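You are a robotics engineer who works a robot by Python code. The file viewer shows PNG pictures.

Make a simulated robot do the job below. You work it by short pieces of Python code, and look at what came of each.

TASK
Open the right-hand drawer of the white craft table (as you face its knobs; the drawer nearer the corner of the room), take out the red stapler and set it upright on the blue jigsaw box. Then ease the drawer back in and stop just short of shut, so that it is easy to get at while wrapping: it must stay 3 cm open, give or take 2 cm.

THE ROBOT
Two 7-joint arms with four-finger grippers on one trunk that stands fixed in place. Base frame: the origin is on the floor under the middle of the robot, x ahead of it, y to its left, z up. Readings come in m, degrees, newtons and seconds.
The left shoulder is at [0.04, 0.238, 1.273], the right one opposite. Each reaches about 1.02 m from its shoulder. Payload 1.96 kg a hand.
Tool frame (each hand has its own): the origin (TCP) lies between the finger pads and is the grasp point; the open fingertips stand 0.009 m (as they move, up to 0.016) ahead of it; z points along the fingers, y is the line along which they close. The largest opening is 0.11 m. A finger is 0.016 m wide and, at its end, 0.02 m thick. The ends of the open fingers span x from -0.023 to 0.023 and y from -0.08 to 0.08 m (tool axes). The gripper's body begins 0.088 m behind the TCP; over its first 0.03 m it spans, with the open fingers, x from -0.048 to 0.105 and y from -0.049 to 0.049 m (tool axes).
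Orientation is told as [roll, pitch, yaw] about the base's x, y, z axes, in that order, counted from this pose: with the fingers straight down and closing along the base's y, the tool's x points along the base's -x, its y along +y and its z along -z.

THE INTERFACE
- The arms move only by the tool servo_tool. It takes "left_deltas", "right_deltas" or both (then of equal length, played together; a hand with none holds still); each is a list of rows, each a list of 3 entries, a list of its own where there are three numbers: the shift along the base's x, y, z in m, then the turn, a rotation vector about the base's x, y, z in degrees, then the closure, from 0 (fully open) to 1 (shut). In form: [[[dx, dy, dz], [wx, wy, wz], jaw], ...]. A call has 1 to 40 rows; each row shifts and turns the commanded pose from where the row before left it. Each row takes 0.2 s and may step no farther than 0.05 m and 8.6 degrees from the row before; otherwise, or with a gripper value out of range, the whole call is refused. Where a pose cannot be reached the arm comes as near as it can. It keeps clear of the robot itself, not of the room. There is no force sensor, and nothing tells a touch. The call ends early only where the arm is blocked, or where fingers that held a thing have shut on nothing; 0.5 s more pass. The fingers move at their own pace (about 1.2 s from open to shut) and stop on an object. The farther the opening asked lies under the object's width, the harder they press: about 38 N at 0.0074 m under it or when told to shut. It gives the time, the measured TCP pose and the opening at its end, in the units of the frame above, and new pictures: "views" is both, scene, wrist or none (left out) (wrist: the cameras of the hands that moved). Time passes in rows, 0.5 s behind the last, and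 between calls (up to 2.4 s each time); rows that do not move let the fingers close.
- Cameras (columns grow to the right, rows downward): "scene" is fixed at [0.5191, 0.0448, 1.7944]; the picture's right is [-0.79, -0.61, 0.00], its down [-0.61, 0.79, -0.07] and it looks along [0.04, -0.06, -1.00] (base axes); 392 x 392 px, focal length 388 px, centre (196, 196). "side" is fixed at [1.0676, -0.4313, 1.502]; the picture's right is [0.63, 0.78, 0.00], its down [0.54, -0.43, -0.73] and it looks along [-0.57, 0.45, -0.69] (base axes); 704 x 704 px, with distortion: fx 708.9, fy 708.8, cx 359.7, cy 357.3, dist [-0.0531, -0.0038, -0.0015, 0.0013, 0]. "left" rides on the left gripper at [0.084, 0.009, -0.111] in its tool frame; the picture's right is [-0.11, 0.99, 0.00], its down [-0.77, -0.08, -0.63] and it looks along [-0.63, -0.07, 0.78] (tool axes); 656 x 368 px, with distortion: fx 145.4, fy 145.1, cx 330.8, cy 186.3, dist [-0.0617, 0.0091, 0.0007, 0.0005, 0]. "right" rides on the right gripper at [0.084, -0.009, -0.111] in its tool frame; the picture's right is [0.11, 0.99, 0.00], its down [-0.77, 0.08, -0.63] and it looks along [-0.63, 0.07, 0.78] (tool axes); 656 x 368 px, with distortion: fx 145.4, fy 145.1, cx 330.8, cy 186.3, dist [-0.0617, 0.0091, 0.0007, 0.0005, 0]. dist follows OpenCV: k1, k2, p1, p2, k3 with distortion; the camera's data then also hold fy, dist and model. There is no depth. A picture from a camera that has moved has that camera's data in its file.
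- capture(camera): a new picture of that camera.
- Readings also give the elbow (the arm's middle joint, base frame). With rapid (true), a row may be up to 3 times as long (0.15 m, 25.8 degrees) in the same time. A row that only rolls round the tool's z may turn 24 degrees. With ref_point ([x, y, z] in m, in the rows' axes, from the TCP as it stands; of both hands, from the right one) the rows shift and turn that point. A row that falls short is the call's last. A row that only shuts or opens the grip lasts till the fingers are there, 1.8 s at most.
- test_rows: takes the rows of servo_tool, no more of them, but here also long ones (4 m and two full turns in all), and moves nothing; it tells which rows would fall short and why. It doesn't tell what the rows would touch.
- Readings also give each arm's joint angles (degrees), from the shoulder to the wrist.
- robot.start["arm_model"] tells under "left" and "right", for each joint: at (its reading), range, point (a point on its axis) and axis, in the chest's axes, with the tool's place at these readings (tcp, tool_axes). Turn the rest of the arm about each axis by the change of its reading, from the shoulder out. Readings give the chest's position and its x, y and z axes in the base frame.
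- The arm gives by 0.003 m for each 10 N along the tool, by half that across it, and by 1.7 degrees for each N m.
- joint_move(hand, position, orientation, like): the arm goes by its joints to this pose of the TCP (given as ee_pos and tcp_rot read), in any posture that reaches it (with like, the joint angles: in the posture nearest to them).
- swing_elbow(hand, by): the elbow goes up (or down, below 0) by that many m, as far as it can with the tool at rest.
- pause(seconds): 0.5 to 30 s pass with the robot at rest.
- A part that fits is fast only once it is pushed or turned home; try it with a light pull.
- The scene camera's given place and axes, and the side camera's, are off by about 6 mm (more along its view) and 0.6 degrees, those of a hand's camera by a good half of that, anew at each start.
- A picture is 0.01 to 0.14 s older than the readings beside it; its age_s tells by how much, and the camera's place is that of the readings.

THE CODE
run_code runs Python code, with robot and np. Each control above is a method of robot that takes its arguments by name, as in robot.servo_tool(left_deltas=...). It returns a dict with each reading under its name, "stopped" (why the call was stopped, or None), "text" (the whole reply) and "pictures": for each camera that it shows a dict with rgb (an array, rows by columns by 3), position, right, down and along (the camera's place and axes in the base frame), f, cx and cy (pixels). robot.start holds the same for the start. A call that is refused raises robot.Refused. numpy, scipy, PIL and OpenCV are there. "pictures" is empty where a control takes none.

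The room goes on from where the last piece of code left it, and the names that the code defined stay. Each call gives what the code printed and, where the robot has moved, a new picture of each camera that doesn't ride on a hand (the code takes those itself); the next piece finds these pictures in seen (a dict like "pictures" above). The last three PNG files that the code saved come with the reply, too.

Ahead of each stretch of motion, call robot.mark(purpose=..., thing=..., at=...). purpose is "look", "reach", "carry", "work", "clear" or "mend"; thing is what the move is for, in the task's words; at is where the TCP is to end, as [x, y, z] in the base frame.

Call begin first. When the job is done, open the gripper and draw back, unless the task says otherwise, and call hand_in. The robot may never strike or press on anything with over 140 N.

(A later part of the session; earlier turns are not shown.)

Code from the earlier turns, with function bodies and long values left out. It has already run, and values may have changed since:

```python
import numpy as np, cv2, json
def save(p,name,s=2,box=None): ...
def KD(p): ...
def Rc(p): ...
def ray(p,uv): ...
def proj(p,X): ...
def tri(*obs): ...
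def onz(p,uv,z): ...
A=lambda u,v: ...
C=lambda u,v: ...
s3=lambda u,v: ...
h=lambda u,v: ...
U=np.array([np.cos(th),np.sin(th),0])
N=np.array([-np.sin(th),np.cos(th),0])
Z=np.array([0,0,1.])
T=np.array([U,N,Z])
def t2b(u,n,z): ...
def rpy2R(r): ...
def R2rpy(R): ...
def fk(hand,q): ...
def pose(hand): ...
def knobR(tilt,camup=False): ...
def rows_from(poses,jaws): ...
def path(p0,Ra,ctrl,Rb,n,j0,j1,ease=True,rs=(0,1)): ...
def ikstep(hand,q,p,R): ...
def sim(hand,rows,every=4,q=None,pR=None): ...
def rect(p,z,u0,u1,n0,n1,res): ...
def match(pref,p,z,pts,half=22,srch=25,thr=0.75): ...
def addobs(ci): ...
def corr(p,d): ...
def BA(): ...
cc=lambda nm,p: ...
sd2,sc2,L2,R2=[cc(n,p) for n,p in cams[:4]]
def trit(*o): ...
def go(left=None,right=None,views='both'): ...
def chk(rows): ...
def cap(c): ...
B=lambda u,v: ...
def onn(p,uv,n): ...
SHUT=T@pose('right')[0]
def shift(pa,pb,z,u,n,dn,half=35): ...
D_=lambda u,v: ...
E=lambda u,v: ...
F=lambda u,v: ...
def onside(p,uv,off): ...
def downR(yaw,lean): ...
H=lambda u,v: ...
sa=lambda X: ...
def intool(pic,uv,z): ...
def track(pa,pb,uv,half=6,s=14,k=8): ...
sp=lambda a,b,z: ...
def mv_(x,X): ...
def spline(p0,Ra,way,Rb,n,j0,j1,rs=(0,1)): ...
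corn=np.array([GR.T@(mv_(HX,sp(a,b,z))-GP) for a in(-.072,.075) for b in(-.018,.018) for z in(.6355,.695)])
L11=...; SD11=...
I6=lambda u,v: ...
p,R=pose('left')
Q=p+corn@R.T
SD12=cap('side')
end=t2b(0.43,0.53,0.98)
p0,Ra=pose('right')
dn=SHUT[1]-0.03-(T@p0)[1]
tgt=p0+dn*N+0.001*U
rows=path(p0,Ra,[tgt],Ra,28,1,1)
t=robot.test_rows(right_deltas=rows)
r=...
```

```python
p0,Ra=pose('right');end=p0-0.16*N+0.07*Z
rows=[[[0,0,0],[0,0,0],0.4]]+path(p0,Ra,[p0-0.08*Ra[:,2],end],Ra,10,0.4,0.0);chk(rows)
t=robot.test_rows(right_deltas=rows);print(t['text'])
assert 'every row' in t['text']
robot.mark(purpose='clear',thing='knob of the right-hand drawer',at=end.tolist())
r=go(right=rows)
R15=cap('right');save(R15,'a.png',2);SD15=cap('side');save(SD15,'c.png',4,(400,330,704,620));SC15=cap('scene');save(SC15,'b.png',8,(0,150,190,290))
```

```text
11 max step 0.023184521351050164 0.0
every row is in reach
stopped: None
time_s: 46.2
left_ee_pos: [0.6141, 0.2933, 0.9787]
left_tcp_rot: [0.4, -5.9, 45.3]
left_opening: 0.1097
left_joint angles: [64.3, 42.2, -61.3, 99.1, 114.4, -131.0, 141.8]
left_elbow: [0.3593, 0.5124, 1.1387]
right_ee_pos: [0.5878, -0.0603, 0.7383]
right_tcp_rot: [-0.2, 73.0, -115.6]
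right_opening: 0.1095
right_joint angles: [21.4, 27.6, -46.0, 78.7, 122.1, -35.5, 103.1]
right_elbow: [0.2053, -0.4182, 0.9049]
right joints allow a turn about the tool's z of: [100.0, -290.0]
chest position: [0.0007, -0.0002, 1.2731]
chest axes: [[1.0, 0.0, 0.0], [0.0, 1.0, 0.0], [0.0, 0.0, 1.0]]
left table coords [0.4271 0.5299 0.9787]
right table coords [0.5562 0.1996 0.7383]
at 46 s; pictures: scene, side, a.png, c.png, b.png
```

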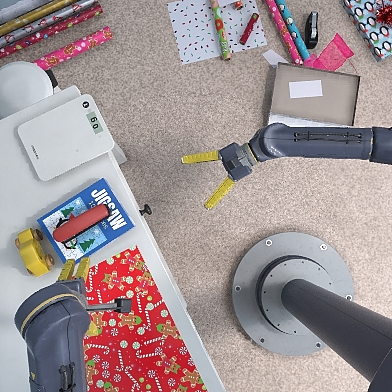

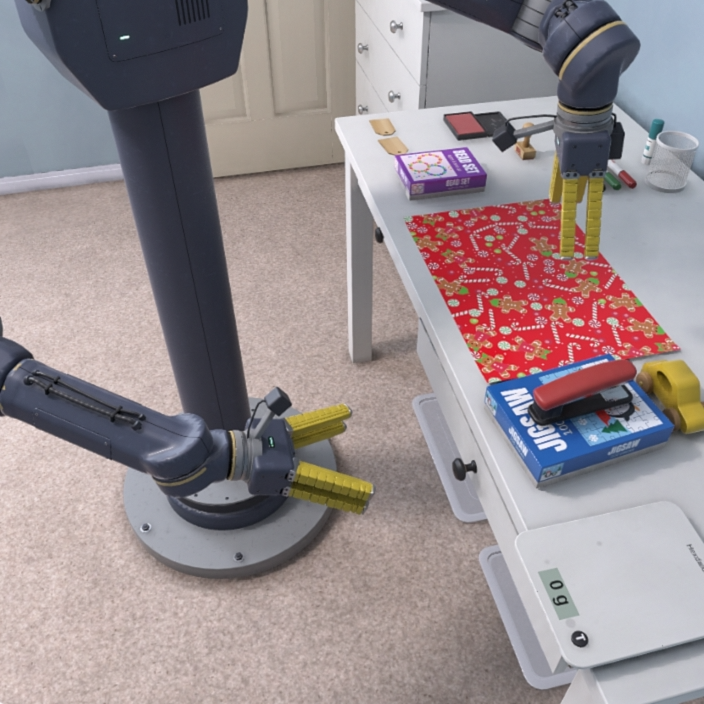

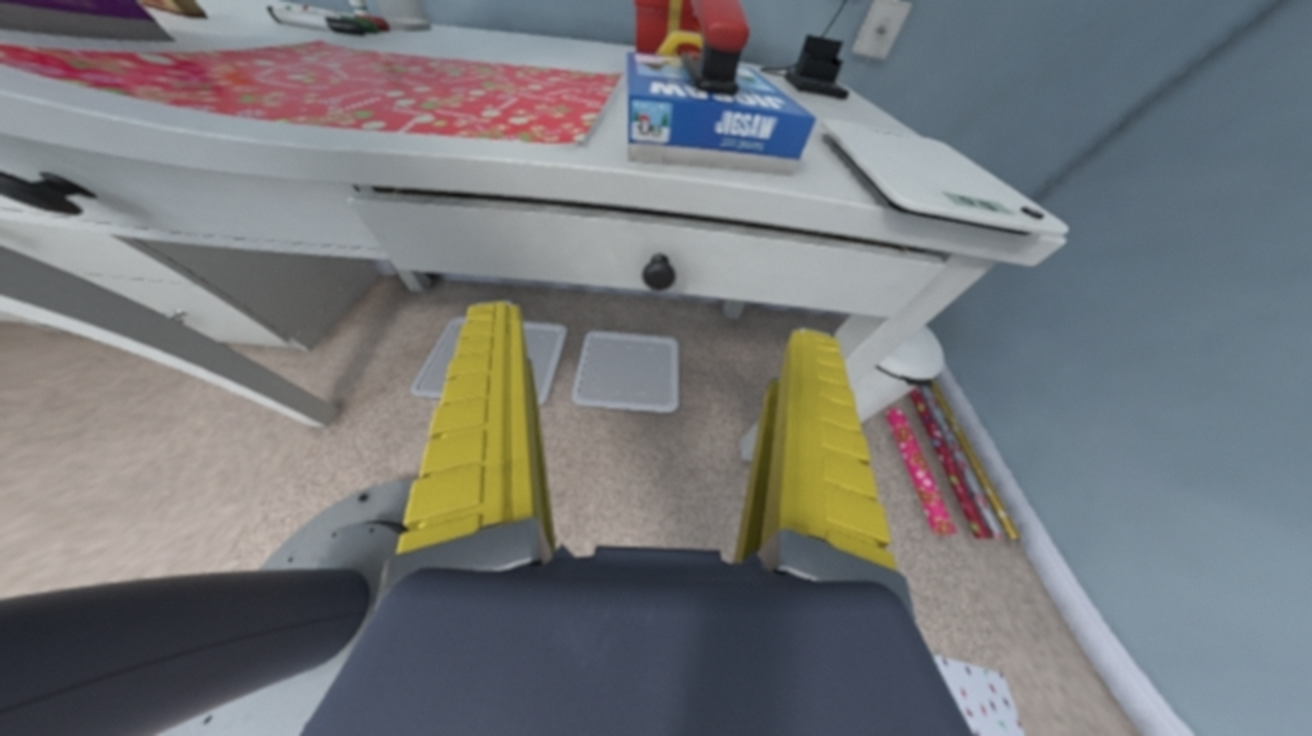

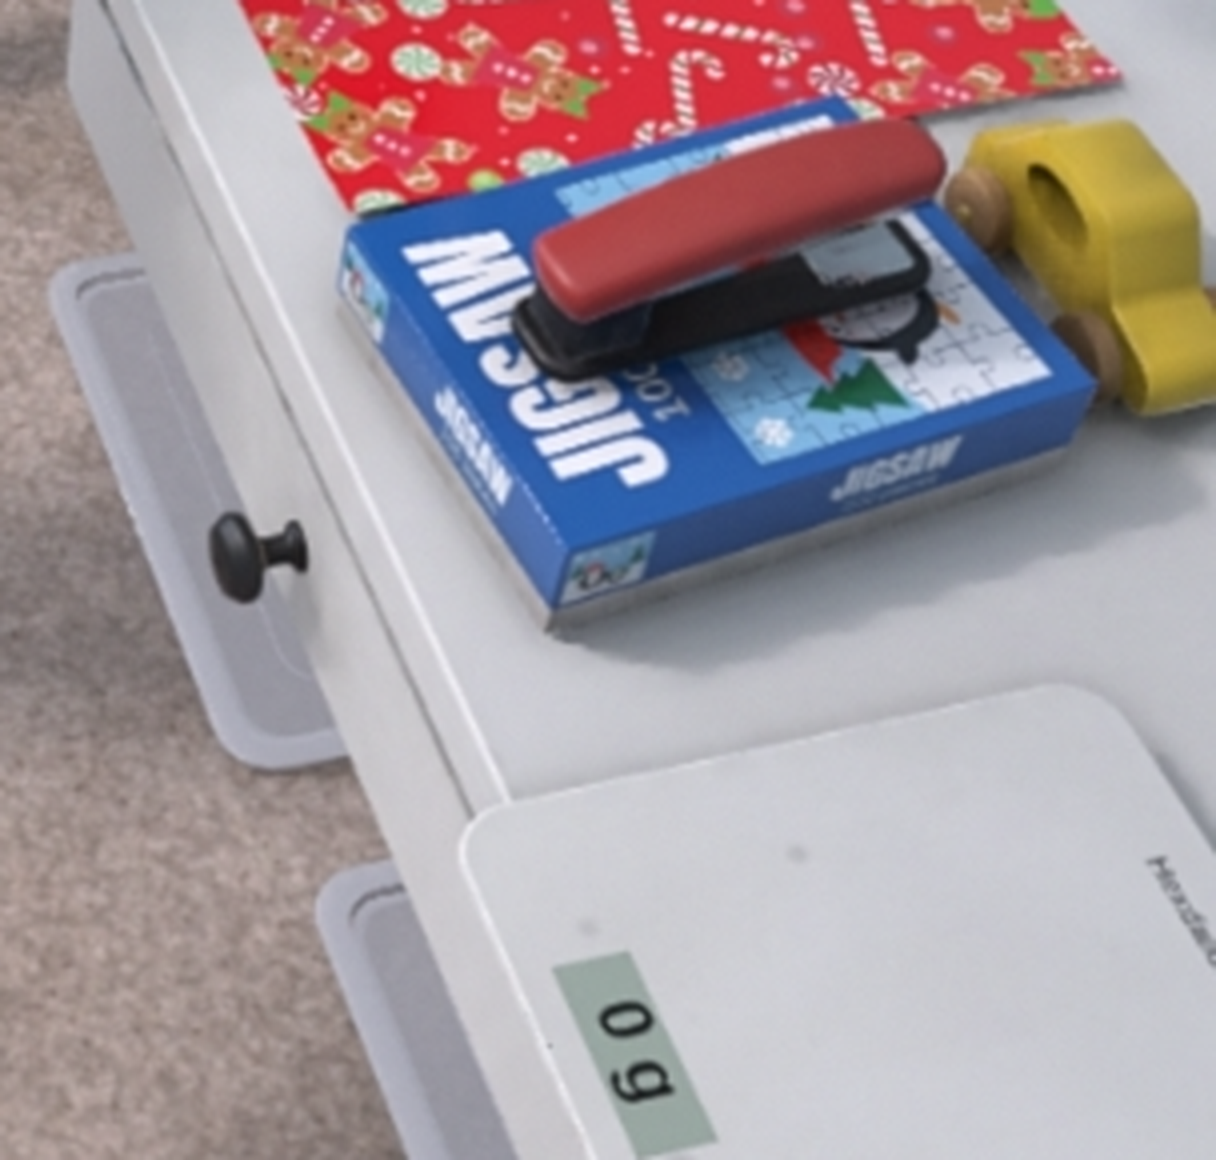

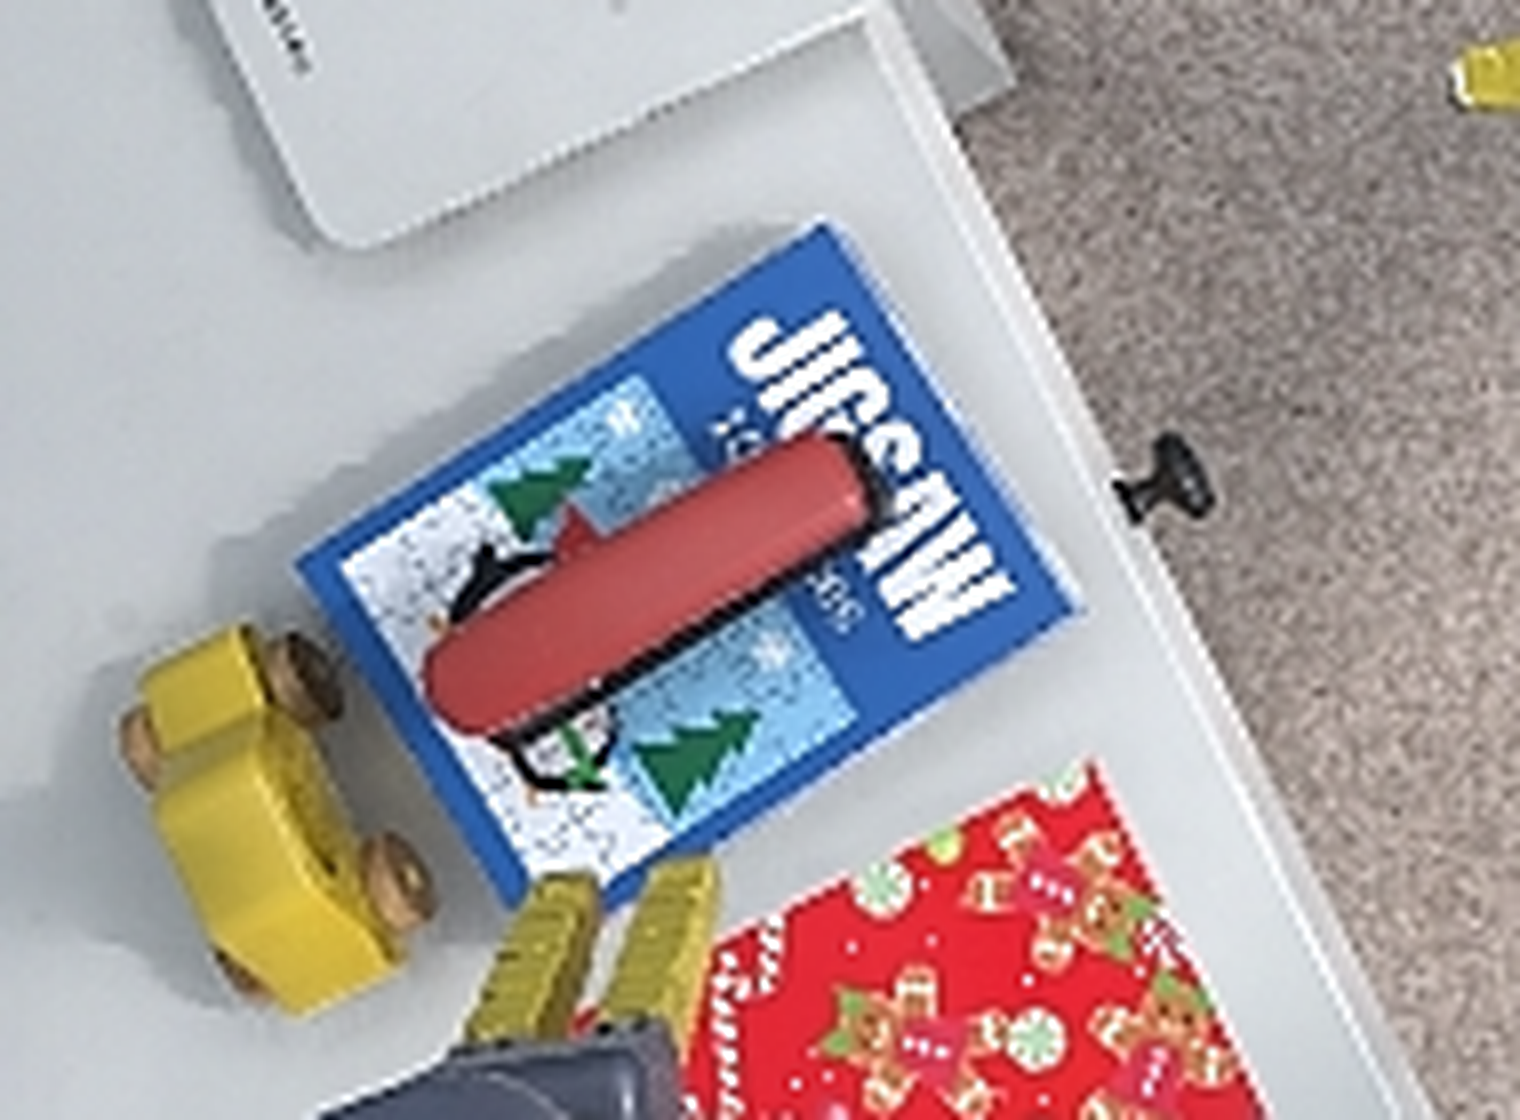

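```python
k,e=trit((SD15,A(237,557)),(SC15,(1184/8,150+476/8)),(R15,h(659,274)));print('knob now',k,e)
print('shift in side camera',T@(onz(sd2,A(325,541),0.667)-onz(SD15,A(237,557),0.667)))
print('left knob',T@onz(SD15,h(759,469),k[2]))
```

```text
knob now [0.5585 0.3585 0.6676] [0.0027 0.0005 0.0031]
shift in side camera [0.0005 0.0339 0.    ]
left knob [-0.0578  0.3932  0.6676]
at 46 s; pictures: none, as the robot has not moved
```

Request:
hand_in()

```text
Handed in.
```

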